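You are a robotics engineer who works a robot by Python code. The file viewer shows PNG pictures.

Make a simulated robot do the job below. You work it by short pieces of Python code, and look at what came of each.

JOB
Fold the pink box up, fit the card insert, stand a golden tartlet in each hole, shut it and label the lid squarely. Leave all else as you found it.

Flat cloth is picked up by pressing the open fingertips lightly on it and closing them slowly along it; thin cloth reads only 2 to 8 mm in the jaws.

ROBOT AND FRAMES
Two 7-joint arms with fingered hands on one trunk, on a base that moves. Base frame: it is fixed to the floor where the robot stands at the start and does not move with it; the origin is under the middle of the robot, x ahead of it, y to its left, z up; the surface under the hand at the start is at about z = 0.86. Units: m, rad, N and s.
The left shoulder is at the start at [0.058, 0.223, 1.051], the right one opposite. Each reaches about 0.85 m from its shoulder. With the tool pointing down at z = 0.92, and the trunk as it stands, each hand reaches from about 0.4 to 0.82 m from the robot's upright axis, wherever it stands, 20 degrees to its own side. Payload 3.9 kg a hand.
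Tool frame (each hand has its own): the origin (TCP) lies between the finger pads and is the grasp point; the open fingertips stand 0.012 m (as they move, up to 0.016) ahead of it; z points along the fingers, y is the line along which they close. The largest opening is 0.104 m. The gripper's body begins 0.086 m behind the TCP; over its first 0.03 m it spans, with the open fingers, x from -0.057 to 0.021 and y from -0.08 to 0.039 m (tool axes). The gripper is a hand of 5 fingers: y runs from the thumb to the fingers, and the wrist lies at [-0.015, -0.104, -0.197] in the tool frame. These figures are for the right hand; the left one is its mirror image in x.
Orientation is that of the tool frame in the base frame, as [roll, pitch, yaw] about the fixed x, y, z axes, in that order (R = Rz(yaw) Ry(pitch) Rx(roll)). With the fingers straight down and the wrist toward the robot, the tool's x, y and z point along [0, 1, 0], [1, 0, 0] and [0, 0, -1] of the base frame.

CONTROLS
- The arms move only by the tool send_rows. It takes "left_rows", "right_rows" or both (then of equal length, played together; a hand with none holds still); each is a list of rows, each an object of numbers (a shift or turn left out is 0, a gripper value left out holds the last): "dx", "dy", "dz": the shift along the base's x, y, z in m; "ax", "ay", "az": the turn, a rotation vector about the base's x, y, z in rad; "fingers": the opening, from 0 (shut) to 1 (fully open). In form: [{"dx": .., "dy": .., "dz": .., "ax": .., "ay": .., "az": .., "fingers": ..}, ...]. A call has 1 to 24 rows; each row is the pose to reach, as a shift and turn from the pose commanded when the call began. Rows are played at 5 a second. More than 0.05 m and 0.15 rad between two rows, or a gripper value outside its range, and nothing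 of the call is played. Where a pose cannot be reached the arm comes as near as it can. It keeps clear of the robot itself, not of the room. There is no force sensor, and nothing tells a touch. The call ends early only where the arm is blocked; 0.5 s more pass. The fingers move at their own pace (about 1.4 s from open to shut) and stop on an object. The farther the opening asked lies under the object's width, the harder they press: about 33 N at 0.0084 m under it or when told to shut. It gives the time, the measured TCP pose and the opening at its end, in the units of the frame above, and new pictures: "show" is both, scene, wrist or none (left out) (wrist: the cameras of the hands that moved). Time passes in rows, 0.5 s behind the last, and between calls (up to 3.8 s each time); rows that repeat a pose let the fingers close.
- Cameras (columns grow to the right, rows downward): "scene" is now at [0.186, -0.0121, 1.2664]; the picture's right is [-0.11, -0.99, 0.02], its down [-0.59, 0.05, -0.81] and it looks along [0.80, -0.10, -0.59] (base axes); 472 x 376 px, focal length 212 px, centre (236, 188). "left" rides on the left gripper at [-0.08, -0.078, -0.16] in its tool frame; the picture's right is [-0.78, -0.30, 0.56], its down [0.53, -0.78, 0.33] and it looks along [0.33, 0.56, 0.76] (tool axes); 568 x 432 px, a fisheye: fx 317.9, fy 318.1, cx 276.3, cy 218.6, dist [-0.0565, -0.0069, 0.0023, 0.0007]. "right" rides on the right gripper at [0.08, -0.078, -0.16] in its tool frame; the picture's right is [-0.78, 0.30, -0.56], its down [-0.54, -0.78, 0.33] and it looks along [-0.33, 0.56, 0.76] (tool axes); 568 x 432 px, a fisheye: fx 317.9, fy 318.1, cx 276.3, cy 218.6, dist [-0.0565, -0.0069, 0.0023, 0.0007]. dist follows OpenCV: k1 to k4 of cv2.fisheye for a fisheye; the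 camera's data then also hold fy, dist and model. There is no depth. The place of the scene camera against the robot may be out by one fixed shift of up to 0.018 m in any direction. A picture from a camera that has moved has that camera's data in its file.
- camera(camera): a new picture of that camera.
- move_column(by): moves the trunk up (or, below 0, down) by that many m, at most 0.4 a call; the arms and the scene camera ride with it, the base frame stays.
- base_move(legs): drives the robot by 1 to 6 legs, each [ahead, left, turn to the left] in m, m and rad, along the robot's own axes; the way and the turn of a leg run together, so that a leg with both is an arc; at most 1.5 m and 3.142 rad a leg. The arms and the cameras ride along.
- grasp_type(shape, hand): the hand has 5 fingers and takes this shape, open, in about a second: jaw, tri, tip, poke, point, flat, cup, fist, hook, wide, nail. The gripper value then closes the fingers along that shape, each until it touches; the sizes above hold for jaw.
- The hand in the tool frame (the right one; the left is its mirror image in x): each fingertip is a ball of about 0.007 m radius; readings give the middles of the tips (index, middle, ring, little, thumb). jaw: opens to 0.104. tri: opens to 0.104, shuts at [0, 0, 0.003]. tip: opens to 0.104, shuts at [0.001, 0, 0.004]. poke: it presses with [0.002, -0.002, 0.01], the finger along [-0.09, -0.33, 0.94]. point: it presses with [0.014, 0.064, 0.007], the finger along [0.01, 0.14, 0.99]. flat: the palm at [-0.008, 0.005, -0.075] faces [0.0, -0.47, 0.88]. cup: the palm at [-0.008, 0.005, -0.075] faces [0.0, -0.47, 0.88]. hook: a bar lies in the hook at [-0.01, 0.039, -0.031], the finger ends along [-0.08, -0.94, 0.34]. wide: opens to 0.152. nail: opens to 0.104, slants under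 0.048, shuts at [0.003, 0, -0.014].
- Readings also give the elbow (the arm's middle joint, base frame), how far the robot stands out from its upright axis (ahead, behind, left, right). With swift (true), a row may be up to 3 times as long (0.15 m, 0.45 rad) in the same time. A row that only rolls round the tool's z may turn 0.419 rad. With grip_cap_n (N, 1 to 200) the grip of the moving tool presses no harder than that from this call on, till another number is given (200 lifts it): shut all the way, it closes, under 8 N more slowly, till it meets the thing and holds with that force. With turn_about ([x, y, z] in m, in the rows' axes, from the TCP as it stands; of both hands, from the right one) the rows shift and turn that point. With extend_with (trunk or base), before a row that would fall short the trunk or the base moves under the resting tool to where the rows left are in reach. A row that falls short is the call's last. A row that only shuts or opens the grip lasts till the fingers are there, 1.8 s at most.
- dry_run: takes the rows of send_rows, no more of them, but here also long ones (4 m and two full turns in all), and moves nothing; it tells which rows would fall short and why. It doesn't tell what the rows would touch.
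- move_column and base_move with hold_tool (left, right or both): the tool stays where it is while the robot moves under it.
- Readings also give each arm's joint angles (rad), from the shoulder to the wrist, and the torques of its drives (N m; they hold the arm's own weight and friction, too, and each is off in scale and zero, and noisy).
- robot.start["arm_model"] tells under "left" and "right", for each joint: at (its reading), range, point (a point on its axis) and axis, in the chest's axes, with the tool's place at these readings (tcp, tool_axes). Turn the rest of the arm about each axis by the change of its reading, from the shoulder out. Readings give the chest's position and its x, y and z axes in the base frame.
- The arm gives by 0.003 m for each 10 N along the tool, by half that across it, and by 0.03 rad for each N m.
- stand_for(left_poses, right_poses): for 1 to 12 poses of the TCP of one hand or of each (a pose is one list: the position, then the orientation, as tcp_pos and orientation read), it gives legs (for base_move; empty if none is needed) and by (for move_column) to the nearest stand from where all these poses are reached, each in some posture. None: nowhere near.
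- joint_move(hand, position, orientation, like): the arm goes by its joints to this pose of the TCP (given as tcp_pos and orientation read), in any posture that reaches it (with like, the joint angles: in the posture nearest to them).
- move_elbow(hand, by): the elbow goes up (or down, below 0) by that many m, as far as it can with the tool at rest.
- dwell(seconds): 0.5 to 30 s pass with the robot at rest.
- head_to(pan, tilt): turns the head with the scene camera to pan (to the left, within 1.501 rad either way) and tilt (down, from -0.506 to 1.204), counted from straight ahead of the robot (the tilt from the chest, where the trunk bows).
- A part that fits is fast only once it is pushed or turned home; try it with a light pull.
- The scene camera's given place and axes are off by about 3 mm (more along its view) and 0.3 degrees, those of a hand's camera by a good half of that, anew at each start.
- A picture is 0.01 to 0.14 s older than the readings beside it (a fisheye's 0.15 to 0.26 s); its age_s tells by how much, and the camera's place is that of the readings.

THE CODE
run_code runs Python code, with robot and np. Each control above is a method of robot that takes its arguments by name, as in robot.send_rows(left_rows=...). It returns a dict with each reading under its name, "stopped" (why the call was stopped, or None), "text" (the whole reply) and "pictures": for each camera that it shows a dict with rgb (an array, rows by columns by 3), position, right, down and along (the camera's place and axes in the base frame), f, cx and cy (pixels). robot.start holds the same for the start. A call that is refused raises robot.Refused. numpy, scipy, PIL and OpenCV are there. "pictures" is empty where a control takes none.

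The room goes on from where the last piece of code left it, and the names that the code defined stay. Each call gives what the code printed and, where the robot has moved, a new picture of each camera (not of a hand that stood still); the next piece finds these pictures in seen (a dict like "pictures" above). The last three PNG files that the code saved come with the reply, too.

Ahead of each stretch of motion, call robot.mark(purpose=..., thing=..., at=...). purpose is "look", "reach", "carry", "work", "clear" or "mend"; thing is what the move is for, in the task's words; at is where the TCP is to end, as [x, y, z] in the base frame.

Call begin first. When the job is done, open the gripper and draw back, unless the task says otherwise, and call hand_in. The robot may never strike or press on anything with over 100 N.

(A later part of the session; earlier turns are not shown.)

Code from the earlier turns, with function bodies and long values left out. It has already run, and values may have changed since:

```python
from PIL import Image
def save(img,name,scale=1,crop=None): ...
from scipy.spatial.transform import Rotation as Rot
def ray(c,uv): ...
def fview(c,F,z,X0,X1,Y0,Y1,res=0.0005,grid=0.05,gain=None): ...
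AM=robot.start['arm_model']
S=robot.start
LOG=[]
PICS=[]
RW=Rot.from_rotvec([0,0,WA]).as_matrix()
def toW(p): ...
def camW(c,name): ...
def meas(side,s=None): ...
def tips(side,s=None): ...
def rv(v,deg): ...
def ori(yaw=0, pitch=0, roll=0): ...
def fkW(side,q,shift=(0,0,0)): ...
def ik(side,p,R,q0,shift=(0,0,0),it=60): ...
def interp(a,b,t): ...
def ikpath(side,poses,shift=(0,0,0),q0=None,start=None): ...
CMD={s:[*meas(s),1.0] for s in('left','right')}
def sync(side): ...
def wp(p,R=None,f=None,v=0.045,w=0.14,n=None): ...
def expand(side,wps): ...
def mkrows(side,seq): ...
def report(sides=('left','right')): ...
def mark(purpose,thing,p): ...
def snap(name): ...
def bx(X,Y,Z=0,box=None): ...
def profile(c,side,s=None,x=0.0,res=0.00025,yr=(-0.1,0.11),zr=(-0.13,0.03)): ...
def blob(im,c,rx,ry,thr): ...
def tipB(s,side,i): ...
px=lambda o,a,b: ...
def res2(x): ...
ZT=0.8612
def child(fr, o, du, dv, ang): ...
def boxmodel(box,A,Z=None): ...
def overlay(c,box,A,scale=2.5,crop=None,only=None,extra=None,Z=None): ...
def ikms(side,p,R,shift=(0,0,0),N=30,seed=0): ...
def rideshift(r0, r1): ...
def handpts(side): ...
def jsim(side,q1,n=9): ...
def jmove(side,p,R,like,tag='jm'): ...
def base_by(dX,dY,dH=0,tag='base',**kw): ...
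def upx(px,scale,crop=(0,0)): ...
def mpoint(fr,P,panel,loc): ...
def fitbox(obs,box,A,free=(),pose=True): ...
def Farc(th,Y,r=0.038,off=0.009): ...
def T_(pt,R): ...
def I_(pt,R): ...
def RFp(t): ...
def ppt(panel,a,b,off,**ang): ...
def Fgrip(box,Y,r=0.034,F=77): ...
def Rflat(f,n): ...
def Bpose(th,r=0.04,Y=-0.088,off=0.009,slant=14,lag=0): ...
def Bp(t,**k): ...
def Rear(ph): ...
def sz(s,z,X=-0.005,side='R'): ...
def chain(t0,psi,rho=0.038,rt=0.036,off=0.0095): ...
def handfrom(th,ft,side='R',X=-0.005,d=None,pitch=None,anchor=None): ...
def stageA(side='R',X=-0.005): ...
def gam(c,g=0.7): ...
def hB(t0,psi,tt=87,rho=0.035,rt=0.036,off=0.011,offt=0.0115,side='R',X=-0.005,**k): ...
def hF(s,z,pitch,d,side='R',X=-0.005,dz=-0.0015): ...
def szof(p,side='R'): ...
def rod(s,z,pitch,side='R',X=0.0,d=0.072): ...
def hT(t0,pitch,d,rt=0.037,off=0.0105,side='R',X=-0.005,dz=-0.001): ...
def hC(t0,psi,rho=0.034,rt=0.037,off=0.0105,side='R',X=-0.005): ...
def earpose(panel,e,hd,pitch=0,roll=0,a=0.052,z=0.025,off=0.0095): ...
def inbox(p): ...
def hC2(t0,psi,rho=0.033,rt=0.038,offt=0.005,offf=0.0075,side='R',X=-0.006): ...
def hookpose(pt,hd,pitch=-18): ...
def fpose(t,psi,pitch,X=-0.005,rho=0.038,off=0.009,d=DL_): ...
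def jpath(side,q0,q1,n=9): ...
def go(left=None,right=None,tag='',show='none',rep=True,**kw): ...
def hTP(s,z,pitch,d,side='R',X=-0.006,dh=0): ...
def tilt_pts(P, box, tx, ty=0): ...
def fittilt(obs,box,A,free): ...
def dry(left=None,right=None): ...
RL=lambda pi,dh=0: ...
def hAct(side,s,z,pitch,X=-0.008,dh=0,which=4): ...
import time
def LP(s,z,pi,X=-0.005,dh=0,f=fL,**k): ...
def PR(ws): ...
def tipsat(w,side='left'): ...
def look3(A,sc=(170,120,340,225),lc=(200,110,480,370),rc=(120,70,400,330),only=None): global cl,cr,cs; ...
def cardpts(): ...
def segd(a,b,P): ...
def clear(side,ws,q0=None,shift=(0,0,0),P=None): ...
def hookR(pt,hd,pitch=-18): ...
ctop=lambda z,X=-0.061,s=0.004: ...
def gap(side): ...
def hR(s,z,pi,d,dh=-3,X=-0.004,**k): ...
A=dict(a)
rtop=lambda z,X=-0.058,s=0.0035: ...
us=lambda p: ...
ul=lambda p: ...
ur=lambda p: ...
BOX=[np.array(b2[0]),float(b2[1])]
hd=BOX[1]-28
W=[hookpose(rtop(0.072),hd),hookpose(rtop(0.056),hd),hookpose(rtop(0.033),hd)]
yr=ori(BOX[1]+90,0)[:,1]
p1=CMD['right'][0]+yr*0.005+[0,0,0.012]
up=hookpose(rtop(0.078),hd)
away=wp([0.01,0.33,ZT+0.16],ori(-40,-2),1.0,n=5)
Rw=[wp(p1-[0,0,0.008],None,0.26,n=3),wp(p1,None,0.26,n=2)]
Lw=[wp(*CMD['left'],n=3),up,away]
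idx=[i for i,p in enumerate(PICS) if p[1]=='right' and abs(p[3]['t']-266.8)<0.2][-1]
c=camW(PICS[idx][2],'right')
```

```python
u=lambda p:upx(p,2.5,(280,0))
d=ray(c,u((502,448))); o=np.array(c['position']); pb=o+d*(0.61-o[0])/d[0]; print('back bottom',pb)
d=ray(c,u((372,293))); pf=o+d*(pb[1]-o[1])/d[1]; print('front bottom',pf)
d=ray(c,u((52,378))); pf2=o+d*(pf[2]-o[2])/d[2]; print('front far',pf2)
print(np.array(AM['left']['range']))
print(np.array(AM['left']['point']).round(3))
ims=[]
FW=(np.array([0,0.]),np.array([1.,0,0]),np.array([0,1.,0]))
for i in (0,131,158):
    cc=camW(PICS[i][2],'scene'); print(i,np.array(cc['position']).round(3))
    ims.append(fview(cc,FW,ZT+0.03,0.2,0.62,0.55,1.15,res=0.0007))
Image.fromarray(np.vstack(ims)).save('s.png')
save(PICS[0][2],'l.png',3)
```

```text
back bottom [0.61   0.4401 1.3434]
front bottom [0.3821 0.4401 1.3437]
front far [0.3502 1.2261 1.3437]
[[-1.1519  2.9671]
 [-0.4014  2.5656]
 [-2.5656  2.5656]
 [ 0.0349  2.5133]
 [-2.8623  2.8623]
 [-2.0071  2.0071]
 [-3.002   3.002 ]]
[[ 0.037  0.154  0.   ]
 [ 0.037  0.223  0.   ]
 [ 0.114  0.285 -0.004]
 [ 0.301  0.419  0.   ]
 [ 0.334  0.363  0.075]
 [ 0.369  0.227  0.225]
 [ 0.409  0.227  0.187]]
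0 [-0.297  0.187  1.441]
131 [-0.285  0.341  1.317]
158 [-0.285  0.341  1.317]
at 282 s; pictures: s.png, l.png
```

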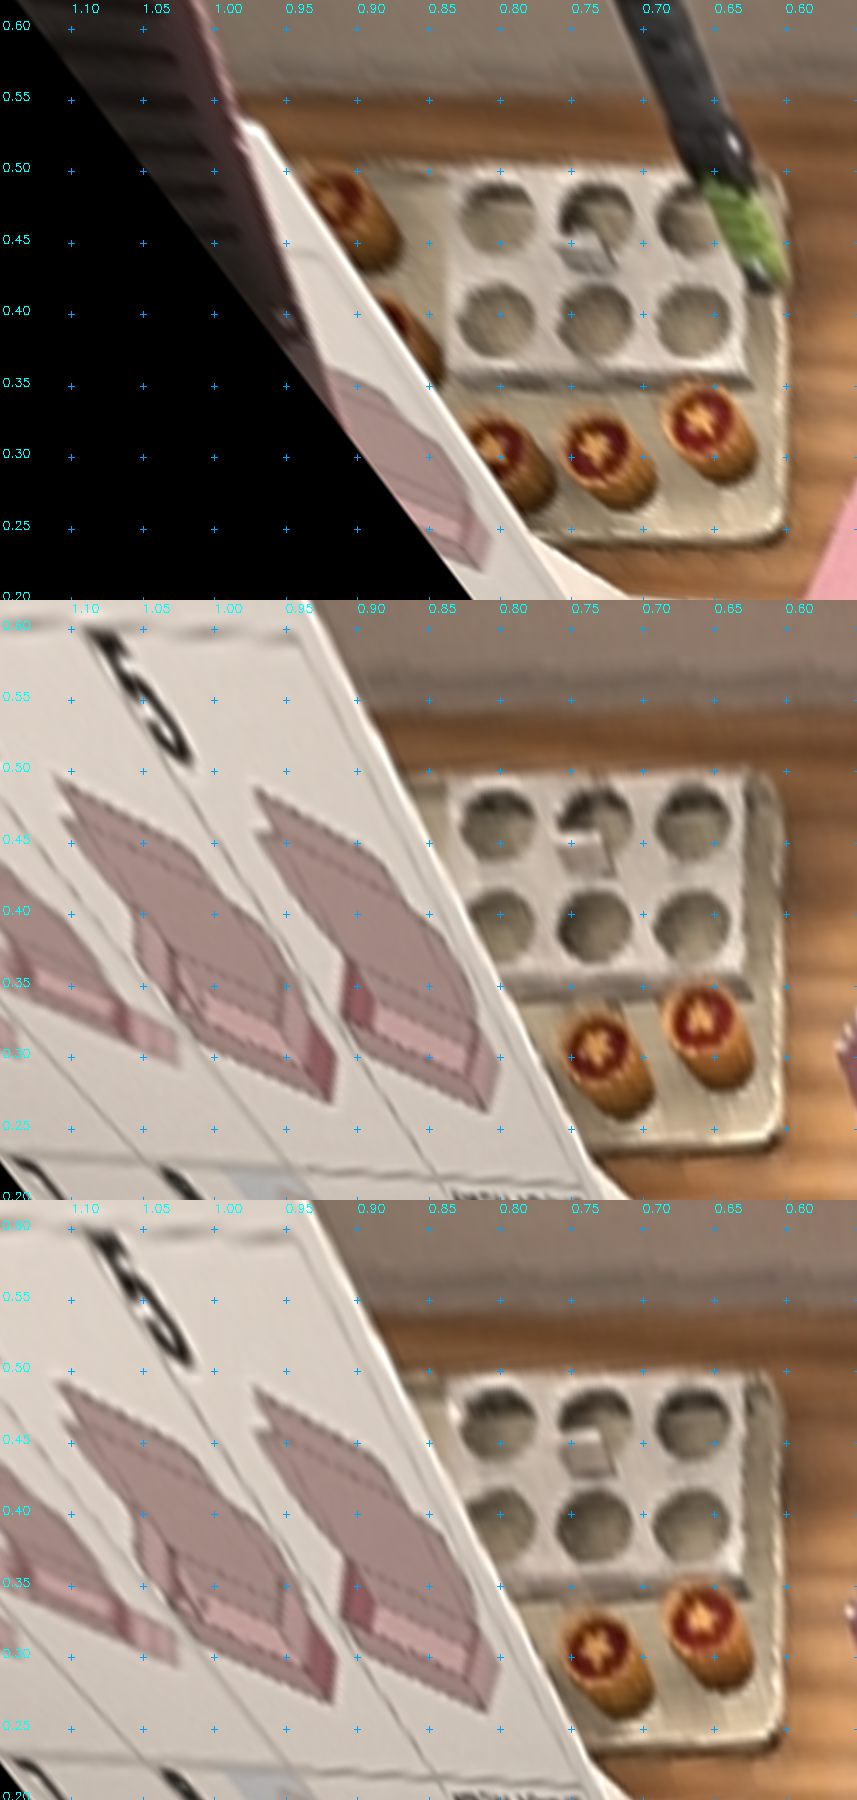

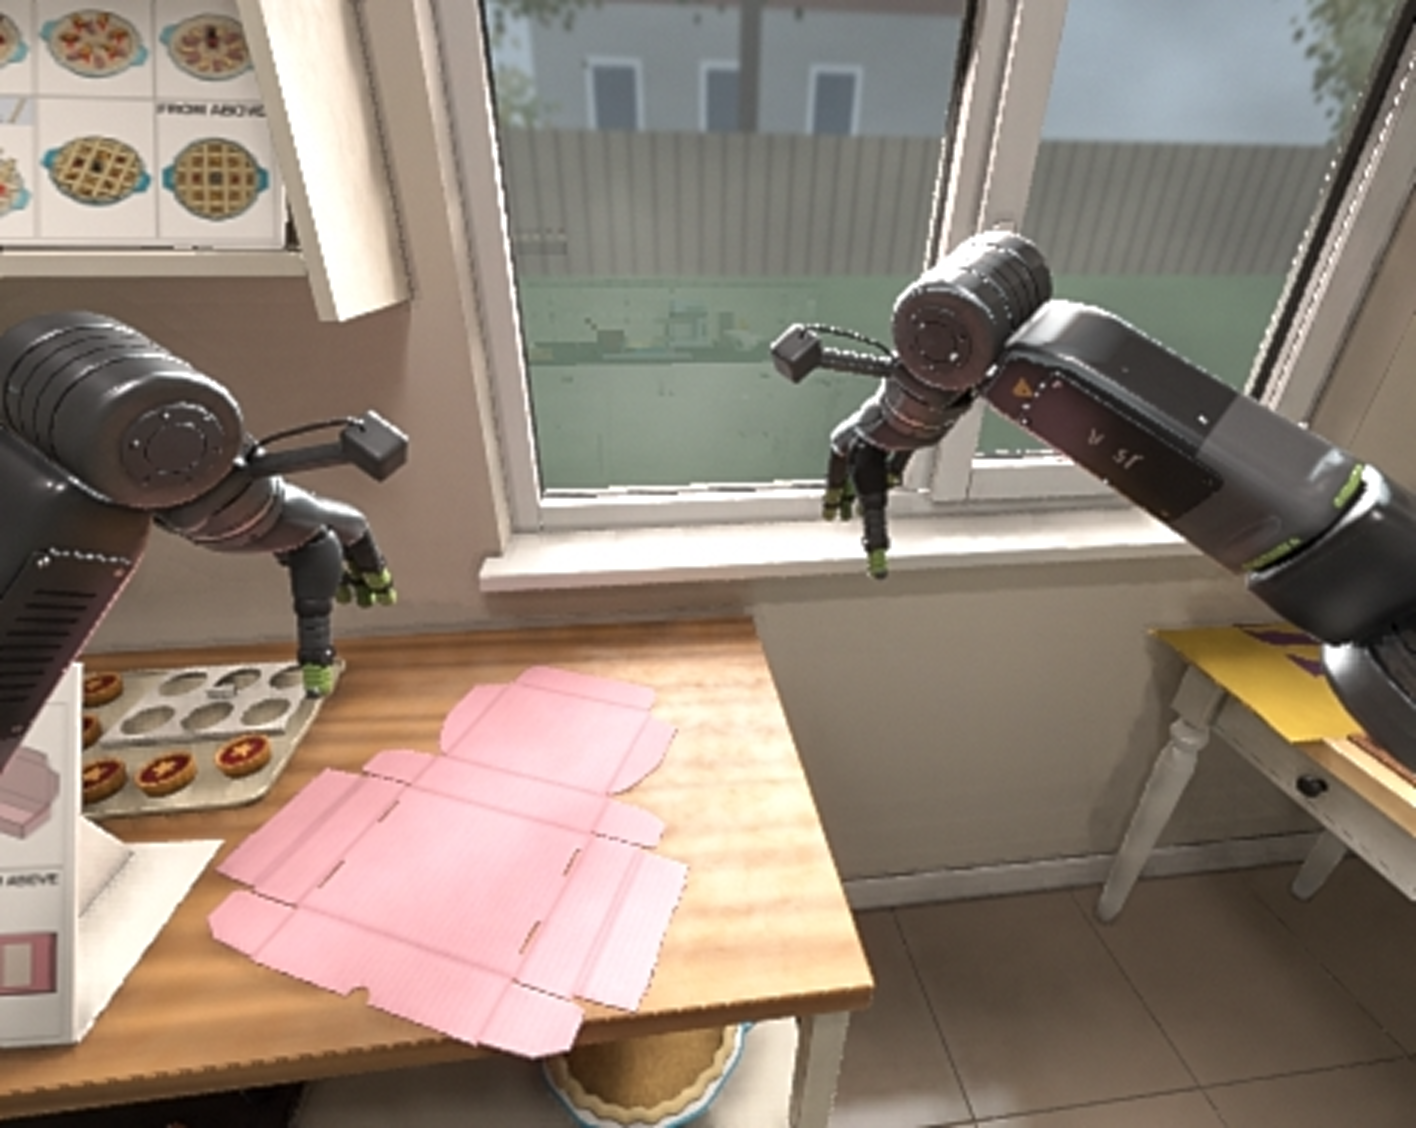

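```python
CH=None
def chestW(shift=(0,0,0)):
    if CH is not None: return CH
    return toW(S['chest position'])+np.array(shift), RW.T@np.array(S['chest axes']).T
for i in (0,1,2,3): print(LOG[i][0],LOG[i][1]['chest position'],LOG[i][1]['robot x, y, heading'],LOG[i][1]['chest axes'],LOG[i][1]['trunk travel left (down, up)'],LOG[i][1]['stands out'])
print(robot.start['chest position'],robot.start['chest axes'],robot.start['trunk travel left (down, up)'],robot.start['stands out'])
print([LOG[i][1]['stands out'] for i in range(0,len(LOG),8)])
t0=time.time()
for k in range(20): ik('left',*meas('left'),np.array(S['left_joint angles'])+0.2)
print((time.time()-t0)/20)
```

```text
col [-0.0216, 0.0005, 1.2071] [0.0006, 0.0, 0.003] [[0.9998, 0.0, -0.0212], [0.0, 1.0, 0.0], [0.0212, 0.0, 0.9998]] [-0.325, 0.066] [0.671, 0.353, 0.468, 0.474]
base1 [0.1801, 0.1881, 1.2071] [0.199, 0.1739, -0.751] [[0.7273, -0.686, -0.02], [0.6862, 0.7274, 0.0011], [0.0138, -0.0145, 0.9998]] [-0.322, 0.069] [0.669, 0.353, 0.467, 0.475]
head1 [0.1829, 0.1892, 1.2081] [0.1991, 0.174, -0.751] [[0.7274, -0.6859, -0.0208], [0.686, 0.7276, 0.0], [0.0151, -0.0143, 0.9998]] [-0.322, 0.069] [0.67, 0.353, 0.468, 0.474]
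Ldown [0.1797, 0.1901, 1.2091] [0.1991, 0.174, -0.751] [[0.7275, -0.6859, -0.0189], [0.686, 0.7276, 0.0004], [0.0135, -0.0133, 0.9998]] [-0.322, 0.069] [0.669, 0.353, 0.415, 0.474]
[0.0203, 0.001, 1.0563] [[0.9856, 0.0, -0.169], [0.0, 1.0, -0.0001], [0.169, 0.0001, 0.9856]] [-0.175, 0.216] [0.67, 0.423, 0.499, 0.488]
[[0.671, 0.353, 0.468, 0.474], [0.539, 0.397, 0.393, 0.47], [0.575, 0.399, 0.431, 0.52], [0.628, 0.399, 0.428, 0.527], [0.598, 0.399, 0.463, 0.381], [0.618, 0.398, 0.436, 0.379], [0.618, 0.398, 0.436, 0.399], [0.66, 0.398, 0.413, 0.541], [0.527, 0.398, 0.39, 0.498], [0.639, 0.398, 0.493, 0.413], [0.648, 0.399, 0.442, 0.419], [0.558, 0.397, 0.482, 0.388], [0.561, 0.396, 0.474, 0.489], [0.631, 0.397, 0.447, 0.472]]
0.006562960147857666
at 282 s; pictures: none, as the robot has not moved
```

```python
from scipy.spatial import cKDTree
def ikE(side,p,R,q0,sw,it=80):
    # sw: wanted swivel of the elbow, deg: 0 = level to the outside, 90 = straight up
    lim=np.array(AM[side]['range']); q=np.array(q0,float); sg=1 if side=='left' else -1
    for i in range(it):
        pp,RR,pts,axs=fkW(side,q)
        n=pts[5]-pts[1]; n/=np.linalg.norm(n); o=sg*np.cross([0,0,1],n); o/=np.linalg.norm(o); up=np.array([0,0,1.])-n*n[2]; up/=np.linalg.norm(up)
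        ev=pts[3]-pts[1]; a=np.arctan2(ev@up,ev@o); rad=np.hypot(ev@up,ev@o); t=-np.sin(a)*o+np.cos(a)*up
        da=(np.radians(sw)-a+np.pi)%(2*np.pi)-np.pi
        Je=np.r_[np.cross(axs[:3],pts[3]-pts[:3])@t,0,0,0,0]
        e=np.r_[p-pp,0.3*Rot.from_matrix(R@RR.T).as_rotvec(),0.5*da*max(rad,0.05)]
        J=np.vstack([np.cross(axs,pp-pts).T,0.3*axs.T,0.5*Je])
        dq=J.T@np.linalg.solve(J@J.T+1e-4*np.eye(7),e); dq*=min(1,0.3/(np.abs(dq).max()+1e-9)); q=np.clip(q+dq,lim[:,0],lim[:,1])
        if np.linalg.norm(e)<3e-4: break
    return q,np.linalg.norm(e[:6]),np.min(np.minimum(q-lim[:,0],lim[:,1]-q)),pts
def swivel(side,pts):
    sg=1 if side=='left' else -1
    n=pts[5]-pts[1]; n/=np.linalg.norm(n); o=sg*np.cross([0,0,1],n); o/=np.linalg.norm(o); up=np.array([0,0,1.])-n*n[2]; up/=np.linalg.norm(up)
    ev=pts[3]-pts[1]; return np.degrees(np.arctan2(ev@up,ev@o))
def grid(o,a,b,st=0.015):
    o,a,b=map(np.array,(o,a,b)); na=int(np.linalg.norm(a)/st)+2; nb_=int(np.linalg.norm(b)/st)+2
    return (o+np.linspace(0,1,na)[:,None,None]*a+np.linspace(0,1,nb_)[None,:,None]*b).reshape(-1,3)
def obst(lid=True):
    O={'card':np.vstack([grid([0.033,0.64,0.861],[0.097,0,0.255],[0,0.43,0]),grid([0.221,0.64,0.861],[-0.11,0,0.17],[0,0.43,0])]),
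       'cab':np.vstack([grid([0.36,0.43,1.343],[0.25,0,0],[0,0.8,0],0.03),grid([0.36,0.43,1.343],[0,0,0.3],[0,0.8,0],0.03)]),
       'wall':grid([0.605,0.0,0.86],[0,0,0.5],[0,1.2,0],0.03)}
    if lid:
        P,fr=boxmodel(BOX,{**A,'B':85,'L':0}); f=fr['L']
        O['lid']=np.vstack([grid(f[0]-0.152*f[2],0.15*f[1],0.304*f[2]),grid(f[0]-0.105*f[2]+0.15*f[1],0.05*f[1],0.21*f[2])])
    return {k:cKDTree(v) for k,v in O.items()}
OB=obst()
def armclear(side,q):
    p,R,pts,axs=fkW(side,q); sx=-1 if side=='left' else 1
    L=lambda a,b,n:np.linspace(a,b,n)
    body=p+R@np.array([-0.018*sx,-0.03,-0.11]); cam=p+R@np.array([0.08*sx,-0.078,-0.17])
    C=np.vstack([L(pts[1],pts[3],8),L(pts[3],pts[5],8),L(pts[5],body,4),[cam]])
    rr=np.r_[[0.06]*7,0.068,0.068,0.06,[0.05]*5,0.056,0.056,0.045,0.045,0.045,0.03]
    return {k:round(float((T.query(C)[0]-rr).min()),3) for k,T in OB.items()},pts
def chest_at(X,Y,h,z=1.272,fw=-0.04):
    R=rv([0,0,1],h); return np.array([X,Y,z])+R@[fw,0,0],R
TG={'T1':(0.323,0.66,0.885),'T3':(0.303,0.803,0.885),'T5':(0.478,0.917,0.885),'T6':(0.39,0.95,0.885),'ins':(0.438,0.742,0.895),'lab':(0.40,1.0,0.93),'bRB':(0.183,0.188,0.89),'bLF':(0.113,0.326,0.89)}
qL0=np.array([1.6,0.5,-1.6,1.3,1.2,-1.2,0.3])
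for (X,Y,h) in [(-0.34,0.55,-60),(-0.34,0.62,-60),(-0.34,0.68,-70),(-0.34,0.6,-45)]:
    CH=chest_at(X,Y,h); sh=fkW('left',qL0)[2][1]; print('stand',X,Y,h,'shoulder',sh.round(3))
    for k,p in TG.items():
        p=np.array(p); hd=np.degrees(np.arctan2(*(p-sh)[[1,0]])); out=[]
        if k=='ins': hd=0
        for sw in (10,45,80):
            q,e,m,pts=ikE('left',p,ori(hd,0),qL0,sw); cl_,_=armclear('left',q); out.append('sw%d e%.3f m%.2f c%.3f'%(sw,e,m,min(cl_.values())))
        print('  ',k,'hd %d'%hd,'d %.3f'%np.linalg.norm(pts[5]-sh),' | '.join(out))
CH=None
```

```text
stand -0.34 0.55 -60 shoulder [-0.148  0.664  1.272]
   T1 hd 0 d 0.239 sw10 e0.000 m0.10 c-0.021 | sw45 e0.000 m0.67 c0.021 | sw80 e0.569 m0.00 c0.047
   T3 hd 17 d 0.234 sw10 e0.000 m0.29 c-0.043 | sw45 e0.000 m0.53 c-0.006 | sw80 e0.513 m0.00 c0.083
   T5 hd 22 d 0.602 sw10 e0.030 m0.00 c0.007 | sw45 e0.114 m0.02 c0.061 | sw80 e0.000 m0.08 c0.070
   T6 hd 27 d 0.540 sw10 e0.000 m0.35 c-0.016 | sw45 e0.000 m0.32 c0.031 | sw80 e0.000 m0.75 c0.061
   ins hd 0 d 0.523 sw10 e0.000 m0.11 c0.013 | sw45 e0.000 m0.84 c0.075 | sw80 e0.003 m0.00 c0.103
   lab hd 31 d 0.558 sw10 e0.000 m0.40 c0.015 | sw45 e0.000 m0.44 c0.057 | sw80 e0.000 m0.55 c0.085
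   bRB hd -55 d 0.234 sw10 e0.000 m0.81 c0.012 | sw45 e0.000 m0.07 c0.012 | sw80 e0.689 m0.00 c0.259
   bLF hd -52 d 0.234 sw10 e0.000 m0.50 c0.019 | sw45 e0.485 m0.00 c0.210 | sw80 e0.533 m0.00 c0.259
stand -0.34 0.62 -60 shoulder [-0.148  0.734  1.272]
   T1 hd -8 d 0.234 sw10 e0.007 m0.00 c0.018 | sw45 e0.000 m0.69 c0.029 | sw80 e0.936 m0.00 c0.151
   T3 hd 8 d 0.234 sw10 e0.000 m0.23 c-0.035 | sw45 e0.000 m0.62 c-0.000 | sw80 e0.733 m0.00 c0.102
   T5 hd 16 d 0.580 sw10 e0.025 m0.00 c0.010 | sw45 e0.000 m0.11 c0.059 | sw80 e0.000 m0.26 c0.094
   T6 hd 21 d 0.512 sw10 e0.000 m0.32 c-0.015 | sw45 e0.000 m0.44 c0.037 | sw80 e0.000 m0.42 c0.069
   ins hd 0 d 0.515 sw10 e0.104 m0.02 c0.040 | sw45 e0.000 m0.87 c0.085 | sw80 e0.000 m0.26 c0.108
   lab hd 25 d 0.525 sw10 e0.000 m0.41 c0.017 | sw45 e0.000 m0.57 c0.064 | sw80 e0.000 m0.66 c0.091
   bRB hd -58 d 0.289 sw10 e0.000 m0.81 c0.010 | sw45 e0.000 m0.14 c0.010 | sw80 e0.916 m0.00 c0.259
   bLF hd -57 d 0.234 sw10 e0.000 m0.71 c0.017 | sw45 e0.144 m0.00 c0.141 | sw80 e0.580 m0.00 c0.259
stand -0.34 0.68 -70 shoulder [-0.131  0.759  1.272]
   T1 hd -12 d 0.234 sw10 e0.000 m0.07 c0.002 | sw45 e0.000 m0.65 c0.036 | sw80 e0.936 m0.00 c0.114
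   T3 hd 5 d 0.234 sw10 e0.000 m0.25 c-0.031 | sw45 e0.000 m0.52 c0.005 | sw80 e0.778 m0.00 c0.112
   T5 hd 14 d 0.558 sw10 e0.000 m0.27 c0.005 | sw45 e0.000 m0.28 c0.074 | sw80 e0.000 m0.82 c0.111
   T6 hd 20 d 0.490 sw10 e0.000 m0.22 c-0.013 | sw45 e0.000 m0.37 c0.044 | sw80 e0.000 m0.29 c0.075
   ins hd 0 d 0.499 sw10 e0.000 m0.16 c0.020 | sw45 e0.000 m0.81 c0.095 | sw80 e0.000 m0.42 c0.096
   lab hd 24 d 0.501 sw10 e0.000 m0.20 c0.019 | sw45 e0.000 m0.38 c0.070 | sw80 e0.000 m0.55 c0.096
   bRB hd -61 d 0.410 sw10 e0.000 m0.85 c0.008 | sw45 e0.000 m0.15 c0.008 | sw80 e1.034 m0.00 c0.245
   bLF hd -60 d 0.234 sw10 e0.000 m0.76 c0.019 | sw45 e0.400 m0.00 c0.208 | sw80 e0.616 m0.00 c0.245
stand -0.34 0.6 -45 shoulder [-0.184  0.76   1.272]
   T1 hd -11 d 0.234 sw10 e0.000 m0.85 c-0.011 | sw45 e0.756 m0.00 c0.120 | sw80 e0.703 m0.00 c0.264
   T3 hd 5 d 0.234 sw10 e0.120 m0.04 c-0.027 | sw45 e0.000 m0.68 c-0.004 | sw80 e0.945 m0.00 c0.177
   T5 hd 13 d 0.597 sw10 e0.000 m0.65 c-0.003 | sw45 e0.105 m0.00 c0.075 | sw80 e0.159 m0.00 c0.084
   T6 hd 18 d 0.536 sw10 e0.017 m0.00 c0.025 | sw45 e0.000 m0.81 c0.030 | sw80 e0.000 m0.18 c0.057
   ins hd 0 d 0.234 sw10 e0.000 m1.13 c0.011 | sw45 e0.578 m0.00 c0.097 | sw80 e0.981 m0.00 c0.186
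   lab hd 22 d 0.547 sw10 e0.000 m0.09 c0.016 | sw45 e0.000 m0.85 c0.057 | sw80 e0.000 m0.41 c0.083
   bRB hd -57 d 0.429 sw10 e0.000 m0.56 c0.011 | sw45 e0.000 m0.17 c0.011 | sw80 e0.658 m0.00 c0.291
   bLF hd -55 d 0.324 sw10 e0.000 m0.71 c0.015 | sw45 e0.000 m0.07 c0.083 | sw80 e0.475 m0.00 c0.291
at 282 s; pictures: none, as the robot has not moved
```

```python
def Rax(a,t): return Rot.from_rotvec(a*t).as_matrix()
def sp1(a,u,v):
    u=u-a*(a@u); v=v-a*(a@v); return np.arctan2(a@np.cross(u,v),u@v)
def dec3(a1,a2,a3,R):
    v=R@a3; c=a1@a2; al=(c*(a2@a3)-a1@v)/(c*c-1); be=(c*(a1@v)-a2@a3)/(c*c-1); x=np.cross(a1,a2)
    g2=(1-al*al-be*be-2*al*be*c)/(x@x); out=[]
    for g in (np.sqrt(max(g2,0)),-np.sqrt(max(g2,0))):
        z=al*a1+be*a2+g*x; t2=sp1(a2,a3,z); t1=sp1(a1,z,v)
        M=(Rax(a1,t1)@Rax(a2,t2)).T@R; out.append((t1,t2,sp1(a3,a2,M@a2)))
    return out
GE={}
for sd in('left','right'):
    m=AM[sd]; ax=np.array(m['axis'],float); ax/=np.linalg.norm(ax,axis=1)[:,None]; P=np.array(m['point'],float)
    U,_,Vt=np.linalg.svd(np.array(m['tool_axes']).T); T=U@Vt
    GE[sd]=dict(ax=ax,P=P,T=T,wt=T.T@(P[5]-np.array(m['tcp'])),at=np.array(m['at']),lim=np.array(m['range']))
    print(sd,GE[sd]['wt'].round(3))
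def ikA(side,p,R,sw):
    g=GE[side]; pc,Rc=chestW(); ax,P=g['ax'],g['P']; sg=1 if side=='left' else -1
    w=p+R@g['wt']; s=Rc@P[1]+pc; d=np.linalg.norm(w-s); u=P[1]-P[3]; v=P[5]-P[3]; lu,lv=np.linalg.norm(u),np.linalg.norm(v)
    cs_=(lu*lu+lv*lv-d*d)/(2*lu*lv)
    if abs(cs_)>=1: return []
    t0=sp1(ax[3],v,u); sols=[]
    for t4 in (t0+np.arccos(cs_),t0-np.arccos(cs_)):
        q4=(g['at'][3]+t4+np.pi)%(2*np.pi)-np.pi
        if not g['lim'][3,0]<q4<g['lim'][3,1]: continue
        R4=Rax(ax[3],t4); w0=P[3]+R4@v-P[1]; e0=-u
        n=(w-s)/d; o=sg*np.cross([0,0,1],n); o/=np.linalg.norm(o); up=np.array([0,0,1.])-n*n[2]; up/=np.linalg.norm(up)
        ed=np.cos(np.radians(sw))*o+np.sin(np.radians(sw))*up
        n0=w0/np.linalg.norm(w0); f0=e0-n0*(n0@e0); f0/=np.linalg.norm(f0)
        R123=Rc.T@np.array([n,ed,np.cross(n,ed)]).T@np.array([n0,f0,np.cross(n0,f0)])
        for a in dec3(*ax[:3],R123):
            for b in dec3(*ax[4:],(R123@R4).T@Rc.T@R@g['T'].T):
                q=g['at']+np.r_[a,t4,b]; mid=g['lim'].mean(1); q=(q-mid+np.pi)%(2*np.pi)-np.pi+mid
                sols.append((float(np.minimum(q-g['lim'][:,0],g['lim'][:,1]-q).min()),q))
    return sorted(sols,key=lambda x:-x[0])
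pts=fkW('left',S['left_joint angles'])[2]; sw=swivel('left',pts); print(sw,ikA('left',*meas('left'),sw)[:2],S['left_joint angles'])
def branch(side,sols):
    sg=1
    s=[x for x in sols if x[1][5]<0]; return s[0] if s else None
for (X,Y,h) in [(-0.34,0.55,-60),(-0.34,0.68,-70),(-0.34,0.6,-45),(-0.34,0.55,-30)]:
    CH=chest_at(X,Y,h); sh=fkW('left',qL0)[2][1]; print('stand',X,Y,h,'shoulder',sh.round(3))
    for k,p in TG.items():
        p=np.array(p); hd=np.degrees(np.arctan2(*(p-sh)[[1,0]])); out=[]
        if k=='ins': hd=0
        for sw in (0,25,50,75):
            s=branch('left',ikA('left',p,ori(hd,0),sw))
            if s: cl_,pts=armclear('left',s[1]); out.append('sw%d m%.2f c%.3f'%(sw,s[0],cl_['card']))
        print('  ',k,'hd %d'%hd,'d %.3f'%np.linalg.norm(p+ori(hd,0)@GE['left']['wt']-sh),' | '.join(out), s and s[1].round(1))
CH=None
```

```text
left [ 0.015 -0.104 -0.197]
right [-0.015 -0.104 -0.197]
-4.119650813777636 [(0.4188295392048267, array([ 1.7682,  0.5552, -1.3531,  2.0944,  1.3297, -1.3616,  0.8826])), (0.4188295392048267, array([ 1.7682,  0.5552, -1.3531,  2.0944, -1.8119,  1.3614, -2.259 ]))] [1.772, 0.557, -1.349, 2.101, 1.333, -1.367, 0.887]
stand -0.34 0.55 -60 shoulder [-0.148  0.664  1.272]
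   T1 hd 0 d 0.413 sw0 m0.21 c-0.035 | sw25 m0.33 c0.004 | sw50 m0.67 c0.024 | sw75 m0.28 c0.030 [-0.6  2.  -0.7  1.8  0.2 -0.5  2.7]
   T3 hd 17 d 0.414 sw0 m0.20 c-0.042 | sw25 m0.35 c-0.027 | sw50 m0.58 c-0.001 | sw75 m0.28 c0.008 [ 0.1  1.9 -1.4  1.8  0.2 -0.5  2.7]
   T5 hd 22 d 0.602 sw0 m0.46 c-0.016 | sw25 m0.23 c0.018 | sw50 m-0.05 c0.047 | sw75 m0.30 c0.067 [-0.8  1.6 -0.5  0.7  2.6 -0.2  0.3]
   T6 hd 27 d 0.540 sw0 m0.33 c-0.031 | sw25 m0.31 c0.006 | sw50 m0.34 c0.036 | sw75 m0.64 c0.058 [ 0.6  1.8 -1.9  1.2  1.  -0.1  1.9]
   ins hd 0 d 0.523 sw0 m0.31 c-0.009 | sw25 m0.26 c0.045 | sw50 m0.84 c0.081 | sw75 m0.54 c0.101 [-0.6  1.9 -0.7  1.3  0.3 -0.1  2.5]
   lab hd 31 d 0.558 sw0 m0.36 c0.001 | sw25 m0.46 c0.037 | sw50 m0.45 c0.062 | sw75 m0.59 c0.081 [ 0.6  1.9 -2.   1.1  2.  -0.2  0.9]
   bRB hd -55 d 0.510 sw0 m1.05 c0.024 | sw25 m0.47 c0.099 | sw50 m-0.01 c0.161 | sw75 m-0.30 c0.207 [-1.3  2.9  0.2  1.4  0.6 -0.2  2.3]
   bLF hd -52 d 0.372 sw0 m0.50 c-0.015 | sw25 m0.32 c0.068 | sw50 m-0.08 c0.132 | sw75 m-0.20 c0.171 [-1.1  2.8  0.1  2.   0.1 -0.7  2.8]
stand -0.34 0.68 -70 shoulder [-0.131  0.759  1.272]
   T1 hd -12 d 0.408 sw0 m0.23 c-0.020 | sw25 m0.33 c0.024 | sw50 m0.65 c0.037 | sw75 m0.27 c0.039 [-0.7  2.  -0.6  1.9  0.2 -0.6  2.7]
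   T3 hd 5 d 0.383 sw0 m0.16 c-0.038 | sw25 m0.33 c-0.014 | sw50 m0.55 c0.007 | sw75 m0.24 c0.013 [ 0.1  2.  -1.4  2.   0.1 -0.6  2.8]
   T5 hd 14 d 0.559 sw0 m0.31 c-0.016 | sw25 m0.23 c0.037 | sw50 m0.32 c0.082 | sw75 m0.82 c0.108 [ 0.4  1.7 -1.7  1.1  1.5 -0.1  1.4]
   T6 hd 20 d 0.490 sw0 m0.16 c-0.031 | sw25 m0.32 c0.016 | sw50 m0.38 c0.050 | sw75 m0.50 c0.073 [ 0.6  1.9 -2.   1.5  0.4 -0.3  2.5]
   ins hd 0 d 0.499 sw0 m0.25 c-0.008 | sw25 m0.33 c0.062 | sw50 m0.80 c0.101 | sw75 m0.63 c0.114 [-0.5  1.9 -0.8  1.4  0.6 -0.3  2.4]
   lab hd 24 d 0.501 sw0 m0.16 c0.000 | sw25 m0.27 c0.044 | sw50 m0.41 c0.076 | sw75 m0.53 c0.094 [ 0.6  2.  -2.   1.4  0.8 -0.2  2.1]
   bRB hd -61 d 0.578 sw0 m0.92 c0.020 | sw25 m0.54 c0.071 | sw50 m0.06 c0.123 | sw75 m-0.30 c0.161 [-1.5  2.8  0.2  1.   2.2 -0.2  0.7]
   bLF hd -60 d 0.434 sw0 m0.76 c-0.009 | sw25 m0.39 c0.060 | sw50 m-0.12 c0.114 | sw75 m-0.20 c0.151 [-1.2  2.8  0.1  1.8  0.2 -0.5  2.7]
stand -0.34 0.6 -45 shoulder [-0.184  0.76   1.272]
   T1 hd -11 d 0.454 sw0 m0.85 c-0.032 | sw25 m0.48 c0.008 | sw50 m0.01 c0.025 | sw75 m0.05 c0.031 [-1.1  2.4 -0.1  1.7  0.3 -0.4  2.6]
   T3 hd 5 d 0.429 sw0 m0.50 c-0.036 | sw25 m0.23 c-0.022 | sw50 m0.58 c0.000 | sw75 m0.29 c0.006 [-0.9  2.1 -0.4  1.8  0.2 -0.5  2.7]
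   T5 hd 13 d 0.607 sw0 m0.65 c-0.015 | sw25 m0.65 c0.015 | sw50 m0.27 c0.040 | sw75 m-0.33 c0.057 [ 1.6  1.1 -2.9  0.7  2.6 -0.3  0.3]
   T6 hd 18 d 0.536 sw0 m0.60 c-0.031 | sw25 m0.22 c0.007 | sw50 m0.61 c0.035 | sw75 m0.23 c0.054 [-0.9  1.9 -0.4  1.2  0.9 -0.2  2. ]
   ins hd 0 d 0.548 sw0 m1.13 c-0.010 | sw25 m0.68 c0.043 | sw50 m-0.14 c0.074 | sw75 m-0.09 c0.091 [-1.2  2.2 -0.   1.2  1.3 -0.2  1.6]
   lab hd 22 d 0.547 sw0 m0.41 c0.001 | sw25 m0.43 c0.036 | sw50 m0.83 c0.061 | sw75 m0.48 c0.080 [-0.7  1.9 -0.6  1.2  1.8 -0.1  1.1]
   bRB hd -57 d 0.604 sw0 m0.56 c0.052 | sw25 m0.51 c0.083 | sw50 m0.09 c0.122 | sw75 m-0.32 c0.160 [ 1.6 -0.1 -2.9  0.7  2.6 -0.3  0.3]
   bLF hd -55 d 0.460 sw0 m0.88 c-0.013 | sw25 m0.41 c0.054 | sw50 m-0.00 c0.111 | sw75 m-0.34 c0.153 [ 1.9  0.  -2.9  1.6  0.3 -0.4  2.6]
stand -0.34 0.55 -30 shoulder [-0.231  0.745  1.272]
   T1 hd -8 d 0.494 sw0 m1.04 c-0.037 | sw25 m0.49 c-0.006 | sw50 m-0.11 c0.011 | sw75 m-0.08 c0.018 [-1.2  2.6  0.1  1.5  0.4 -0.3  2.5]
   T3 hd 6 d 0.473 sw0 m0.94 c-0.040 | sw25 m0.53 c-0.030 | sw50 m-0.01 c-0.009 | sw75 m0.04 c0.000 [-1.1  2.3 -0.1  1.6  0.3 -0.3  2.6]
   T5 hd 13 d 0.654  None
   T6 hd 18 d 0.582 sw0 m0.89 c-0.029 | sw25 m0.85 c-0.003 | sw50 m0.04 c0.017 | sw75 m-0.25 c0.031 [-1.4  2.2  0.1  0.9  2.2 -0.2  0.7]
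   ins hd 0 d 0.593 sw0 m0.80 c-0.011 | sw25 m0.64 c0.022 | sw50 m0.08 c0.045 | sw75 m-0.33 c0.057 [-1.5  2.5  0.2  0.8  2.5 -0.2  0.4]
   lab hd 22 d 0.594 sw0 m0.78 c0.001 | sw25 m0.74 c0.026 | sw50 m-0.04 c0.043 | sw75 m-0.17 c0.056 [-1.3  2.1  0.   0.8  2.6 -0.3  0.3]
   bRB hd -53 d 0.618 sw0 m0.30 c0.098 | sw25 m0.26 c0.115 | sw50 m0.07 c0.140 | sw75 m-0.34 c0.168 [ 1.5 -0.3 -2.9  0.5  2.7 -0.4  0.1]
   bLF hd -50 d 0.475 sw0 m0.84 c0.009 | sw25 m0.42 c0.063 | sw50 m0.05 c0.118 | sw75 m-0.28 c0.160 [ 1.9 -0.1 -2.8  1.6  0.4 -0.3  2.6]
at 282 s; pictures: none, as the robot has not moved
```

```python
def good(side,sols,mm=0.3):
    s=[x for x in sols if x[1][5]<-0.15 and x[1][1]<1.25 and x[0]>mm]; return s[0] if s else None
def best(side,p,hds,pis=(0,),sws=(0,20,40),dmax=0.615,keys=('card','cab','wall')):
    sh=chestW()[0]+chestW()[1]@GE[side]['P'][1]; b=None
    for hd in hds:
        for pi in pis:
            R=ori(hd,pi)
            if np.linalg.norm(p+R@GE[side]['wt']-sh)>dmax: continue
            for sw in sws:
                s=good(side,ikA(side,p,R,sw))
                if s:
                    c=armclear(side,s[1])[0]; c=min(c[k] for k in keys)
                    if b is None or c>b[0]: b=(c,hd,pi,sw)
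    return b
t0=time.time()
for side,st in(('right',[(Y,h) for h in(20,35,50) for Y in(0.55,0.7,0.85)]),('left',[(Y,h) for h in(-20,-35,-50) for Y in(0.4,0.6,0.8)])):
    for Y,h in st:
        CH=chest_at(-0.33,Y,h); out=[]
        for k,p in TG.items():
            b=best(side,np.array(p),(0,) if k=='ins' else range(-75,76,30),(0,12),(10,35))
            out.append(k+':'+('--' if b is None else '%d/%d/%d/%d'%(b[0]*1000,*b[1:])))
        print(side,Y,h,' '.join(out))
CH=None; print(time.time()-t0)
```

```text
right 0.55 20 T1:68/45/0/10 T3:-- T5:-- T6:-- ins:-- lab:-- bRB:-- bLF:172/-45/0/10
right 0.7 20 T1:85/75/0/10 T3:25/75/12/10 T5:-- T6:-- ins:-- lab:-- bRB:-- bLF:--
right 0.85 20 T1:68/75/0/10 T3:8/75/12/10 T5:-- T6:-26/15/12/35 ins:2/0/12/35 lab:-- bRB:316/-15/12/10 bLF:--
right 0.55 35 T1:85/75/0/10 T3:44/75/12/10 T5:-- T6:-- ins:-- lab:-- bRB:-- bLF:--
right 0.7 35 T1:85/75/0/10 T3:49/75/0/35 T5:-- T6:-- ins:43/0/0/35 lab:-- bRB:325/75/0/10 bLF:--
right 0.85 35 T1:22/-75/12/35 T3:32/-75/0/35 T5:-- T6:34/15/0/35 ins:52/0/0/35 lab:52/15/0/35 bRB:-- bLF:--
right 0.55 50 T1:84/75/0/10 T3:62/75/0/10 T5:-- T6:-- ins:44/0/12/35 lab:-- bRB:-- bLF:--
right 0.7 50 T1:44/-75/12/35 T3:59/75/0/10 T5:-- T6:36/45/12/35 ins:82/0/0/35 lab:47/45/12/35 bRB:-- bLF:--
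right 0.85 50 T1:83/75/12/10 T3:8/-45/0/10 T5:48/15/0/35 T6:70/45/0/35 ins:-- lab:78/-15/0/35 bRB:-- bLF:--
left 0.4 -20 T1:14/75/0/35 T3:-2/75/0/35 T5:-- T6:-- ins:-14/0/12/35 lab:-- bRB:169/-15/0/35 bLF:57/15/0/10
left 0.6 -20 T1:10/-45/0/35 T3:11/75/0/35 T5:-- T6:6/45/0/35 ins:2/0/12/35 lab:35/45/0/35 bRB:-- bLF:95/-45/0/35
left 0.8 -20 T1:-5/-45/0/35 T3:5/-45/0/35 T5:-- T6:14/15/0/35 ins:-- lab:46/-15/0/35 bRB:-- bLF:--
left 0.4 -35 T1:22/75/12/35 T3:-34/-45/12/10 T5:-- T6:-- ins:29/0/0/35 lab:-- bRB:226/45/0/35 bLF:49/15/0/10
left 0.6 -35 T1:36/75/0/35 T3:-4/75/0/10 T5:11/15/12/35 T6:34/75/0/35 ins:50/0/0/35 lab:59/75/0/35 bRB:69/-45/12/10 bLF:120/15/0/35
left 0.8 -35 T1:31/-45/0/35 T3:26/75/0/35 T5:23/15/0/35 T6:44/45/0/35 ins:29/0/0/35 lab:68/75/0/35 bRB:-- bLF:--
left 0.4 -50 T1:-33/-75/12/10 T3:-- T5:-- T6:-16/45/0/10 ins:-- lab:-- bRB:146/15/0/10 bLF:--
left 0.6 -50 T1:45/75/12/35 T3:-- T5:-- T6:-31/45/12/10 ins:-- lab:-- bRB:134/-15/0/35 bLF:135/45/0/35
left 0.8 -50 T1:29/45/0/35 T3:13/45/0/10 T5:61/15/0/35 T6:67/75/0/35 ins:72/0/0/35 lab:-- bRB:-- bLF:76/-45/0/35
8.418541193008423
at 282 s; pictures: none, as the robot has not moved
```

```python
def chest_of(s): return toW(s['chest position']), RW.T@np.array(s['chest axes']).T
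for side in('left','right'):
    prev=None
    for tag,s in LOG:
        q=np.array(s[side+'_joint angles']); CH=chest_of(s); p,R,pts,_=fkW(side,q)
        if prev is not None and np.abs(q-prev).max()>0.45 and tag!='jm':
            qq=prev.copy(); cur=fkW(side,qq)[:2]
            for t in np.linspace(0,1,13)[1:]: qq,e,m,pp=ik(side,*interp(cur,(p,R),t),qq)
            print(side[0],tag.ljust(8),'sw before %4.0f pred %4.0f real %4.0f'%(swivel(side,fkW(side,prev)[2]),swivel(side,pp),swivel(side,pts)),'d %.2f'%np.linalg.norm(pts[5]-pts[1]),q.round(1))
        prev=q
CH=None
print(robot.start['left_joint angles'],robot.start['right_joint angles'])
```

```text
l Ldown    sw before  -44 pred  -33 real  -43 d 0.61 [ 1.1  0.4 -0.7  0.6  1.4 -1.6 -1.7]
l drag1    sw before  -43 pred  -49 real  -48 d 0.49 [ 0.8  0.2 -0.9  1.5  1.  -1.3 -0.4]
l LtoF     sw before  -45 pred  -77 real   -0 d 0.38 [ 1.6  0.1 -1.7  2.   0.6 -1.9  1.9]
l turn1    sw before   -0 pred   17 real    6 d 0.27 [ 1.7  0.6 -1.8  2.4  0.5 -1.2  1.5]
l Lhold4   sw before    4 pred   24 real    1 d 0.53 [ 1.6  0.5 -1.6  1.2  2.1 -1.2 -1.3]
l earFL    sw before    3 pred   10 real    7 d 0.45 [ 1.8  0.9 -1.8  1.7  1.8 -0.6 -0. ]
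l earBL    sw before    7 pred    1 real    6 d 0.58 [ 1.7  0.4 -1.7  1.   2.2 -1.5 -1.6]
l Lover    sw before   10 pred   25 real   28 d 0.39 [ 2.1  0.4 -2.   2.   1.8 -0.9  0.4]
l testR2   sw before   28 pred   12 real   12 d 0.41 [ 2.   0.7 -1.8  1.8  2.  -1.  -0.4]
l turn3    sw before   12 pred    3 real    7 d 0.28 [ 2.1  1.8 -2.5  2.4  2.9 -0.4 -1.8]
l SLup     sw before  -23 pred  -36 real  -37 d 0.37 [ 0.2  0.8 -0.4  2.   2.2 -0.5 -1.3]
l hold5    sw before  -38 pred  -26 real  -24 d 0.42 [ 1.2  0.5 -1.1  1.8  1.1 -1.2  0.2]
l toL      sw before  -25 pred  -28 real  -32 d 0.39 [-0.   0.8 -0.   1.9  2.5 -0.9 -1.5]
l rollL1   sw before  -37 pred  -21 real  -20 d 0.37 [ 1.1  0.9 -1.   2.   1.5 -0.9 -0.2]
l sqR      sw before  -22 pred  -14 real   -9 d 0.48 [ 1.7 -0.  -1.3  1.5  1.3 -1.6  1. ]
l testR3   sw before   -1 pred   -4 real   -4 d 0.35 [ 1.8  0.6 -1.3  2.1  1.3 -1.4  0.9]
r preEar   sw before   47 pred  -38 real  -40 d 0.40 [ 0.3  0.6 -1.3  1.9  0.9  1.  -0.6]
r drag2    sw before  -44 pred   12 real   12 d 0.46 [ 0.6  1.  -1.4  1.7  0.6  1.3  0.2]
r Fup      sw before   11 pred  -30 real  -31 d 0.29 [ 0.5  0.8 -1.1  2.3  2.2  0.7 -1.6]
r Fup4     sw before  -20 pred  -76 real  -81 d 0.30 [ 0.3  0.1 -0.4  2.3 -0.1 -1.3  0.2]
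r Fback3   sw before  -72 pred  -32 real  -14 d 0.32 [ 0.2  1.1 -0.5  2.2  0.9 -0.1  0.1]
r earFR    sw before  -14 pred   32 real  -34 d 0.51 [ 0.9  0.6 -0.8  1.4  2.2 -1.2 -1.3]
r Bpre     sw before  -33 pred  -31 real  -27 d 0.58 [ 0.7  0.8 -0.5  1.   2.6 -1.8  0.1]
r Bpre     sw before  -27 pred  -70 real  -76 d 0.58 [ 0.4  0.2  0.   1.   2.4 -1.4  1.1]
r Bup1     sw before  -76 pred  -54 real  -64 d 0.52 [ 0.6  0.4 -0.1  1.3  1.9 -1.7  0. ]
r Bback    sw before  -60 pred  -28 real  -51 d 0.57 [ 0.6  0.7 -0.1  1.   2.3 -1.9  0.1]
r earBRpre sw before  -51 pred  -42 real  -65 d 0.51 [ 0.6  0.5 -0.   1.4  1.8 -1.4 -1.2]
r earBR    sw before  -65 pred  -86 real  -65 d 0.35 [ 0.6  0.2 -0.7  2.1 -0.2 -1.5  0.7]
r SRpre    sw before  -65 pred  -53 real  -78 d 0.55 [ 0.1  0.1  0.1  1.2  2.5 -1.7 -2. ]
r SRA      sw before  -78 pred  -56 real  -53 d 0.37 [ 0.2  0.5 -0.2  2.   1.9 -0.7 -1.1]
r SRB      sw before  -61 pred  -40 real  -38 d 0.35 [ 0.5  0.8 -0.5  2.1  1.4 -0.7 -0.5]
r SRrel    sw before  -38 pred  -69 real  -68 d 0.39 [ 0.   0.3  0.1  1.9  2.5 -1.  -1.6]
r SRA3     sw before  -66 pred  -32 real  -36 d 0.36 [ 0.5  0.8 -0.5  2.1  1.5 -0.6 -0.5]
r rollR1   sw before  -36 pred  -35 real  -35 d 0.36 [ 0.9  0.7 -0.7  2.1  1.2 -1.1 -0.1]
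r rollR2   sw before  -32 pred  -33 real  -33 d 0.39 [ 1.1  0.6 -0.9  1.9  1.2 -1.4  0. ]
r turn3    sw before  -34 pred  -35 real  -36 d 0.55 [ 1.3  0.4 -0.9  1.2  1.7 -1.7 -1.3]
r pinchL   sw before  -47 pred  -41 real  -41 d 0.51 [ 1.2  0.7 -0.6  1.4  1.9 -1.5 -0.9]
r dragL    sw before  -41 pred  -14 real  -18 d 0.38 [ 1.5  0.4 -1.2  2.   1.3 -1.7  0.8]
r testL    sw before  -18 pred  -21 real  -22 d 0.37 [ 1.4  0.7 -1.   2.   1.4 -1.5  0.3]
r toR      sw before  -22 pred  -37 real  -45 d 0.61 [ 1.   0.5 -0.5  0.6  2.4 -1.8 -1.6]
r upR      sw before  -45 pred  -29 real  -34 d 0.56 [ 1.2  0.6 -0.8  1.1  2.  -1.6 -1.3]
[1.508, 0.679, -0.677, 1.897, 0.995, -1.958, 0.798] [1.817, 0.653, -1.037, 1.578, -2.018, 1.721, -2.372]
at 282 s; pictures: none, as the robot has not moved
```

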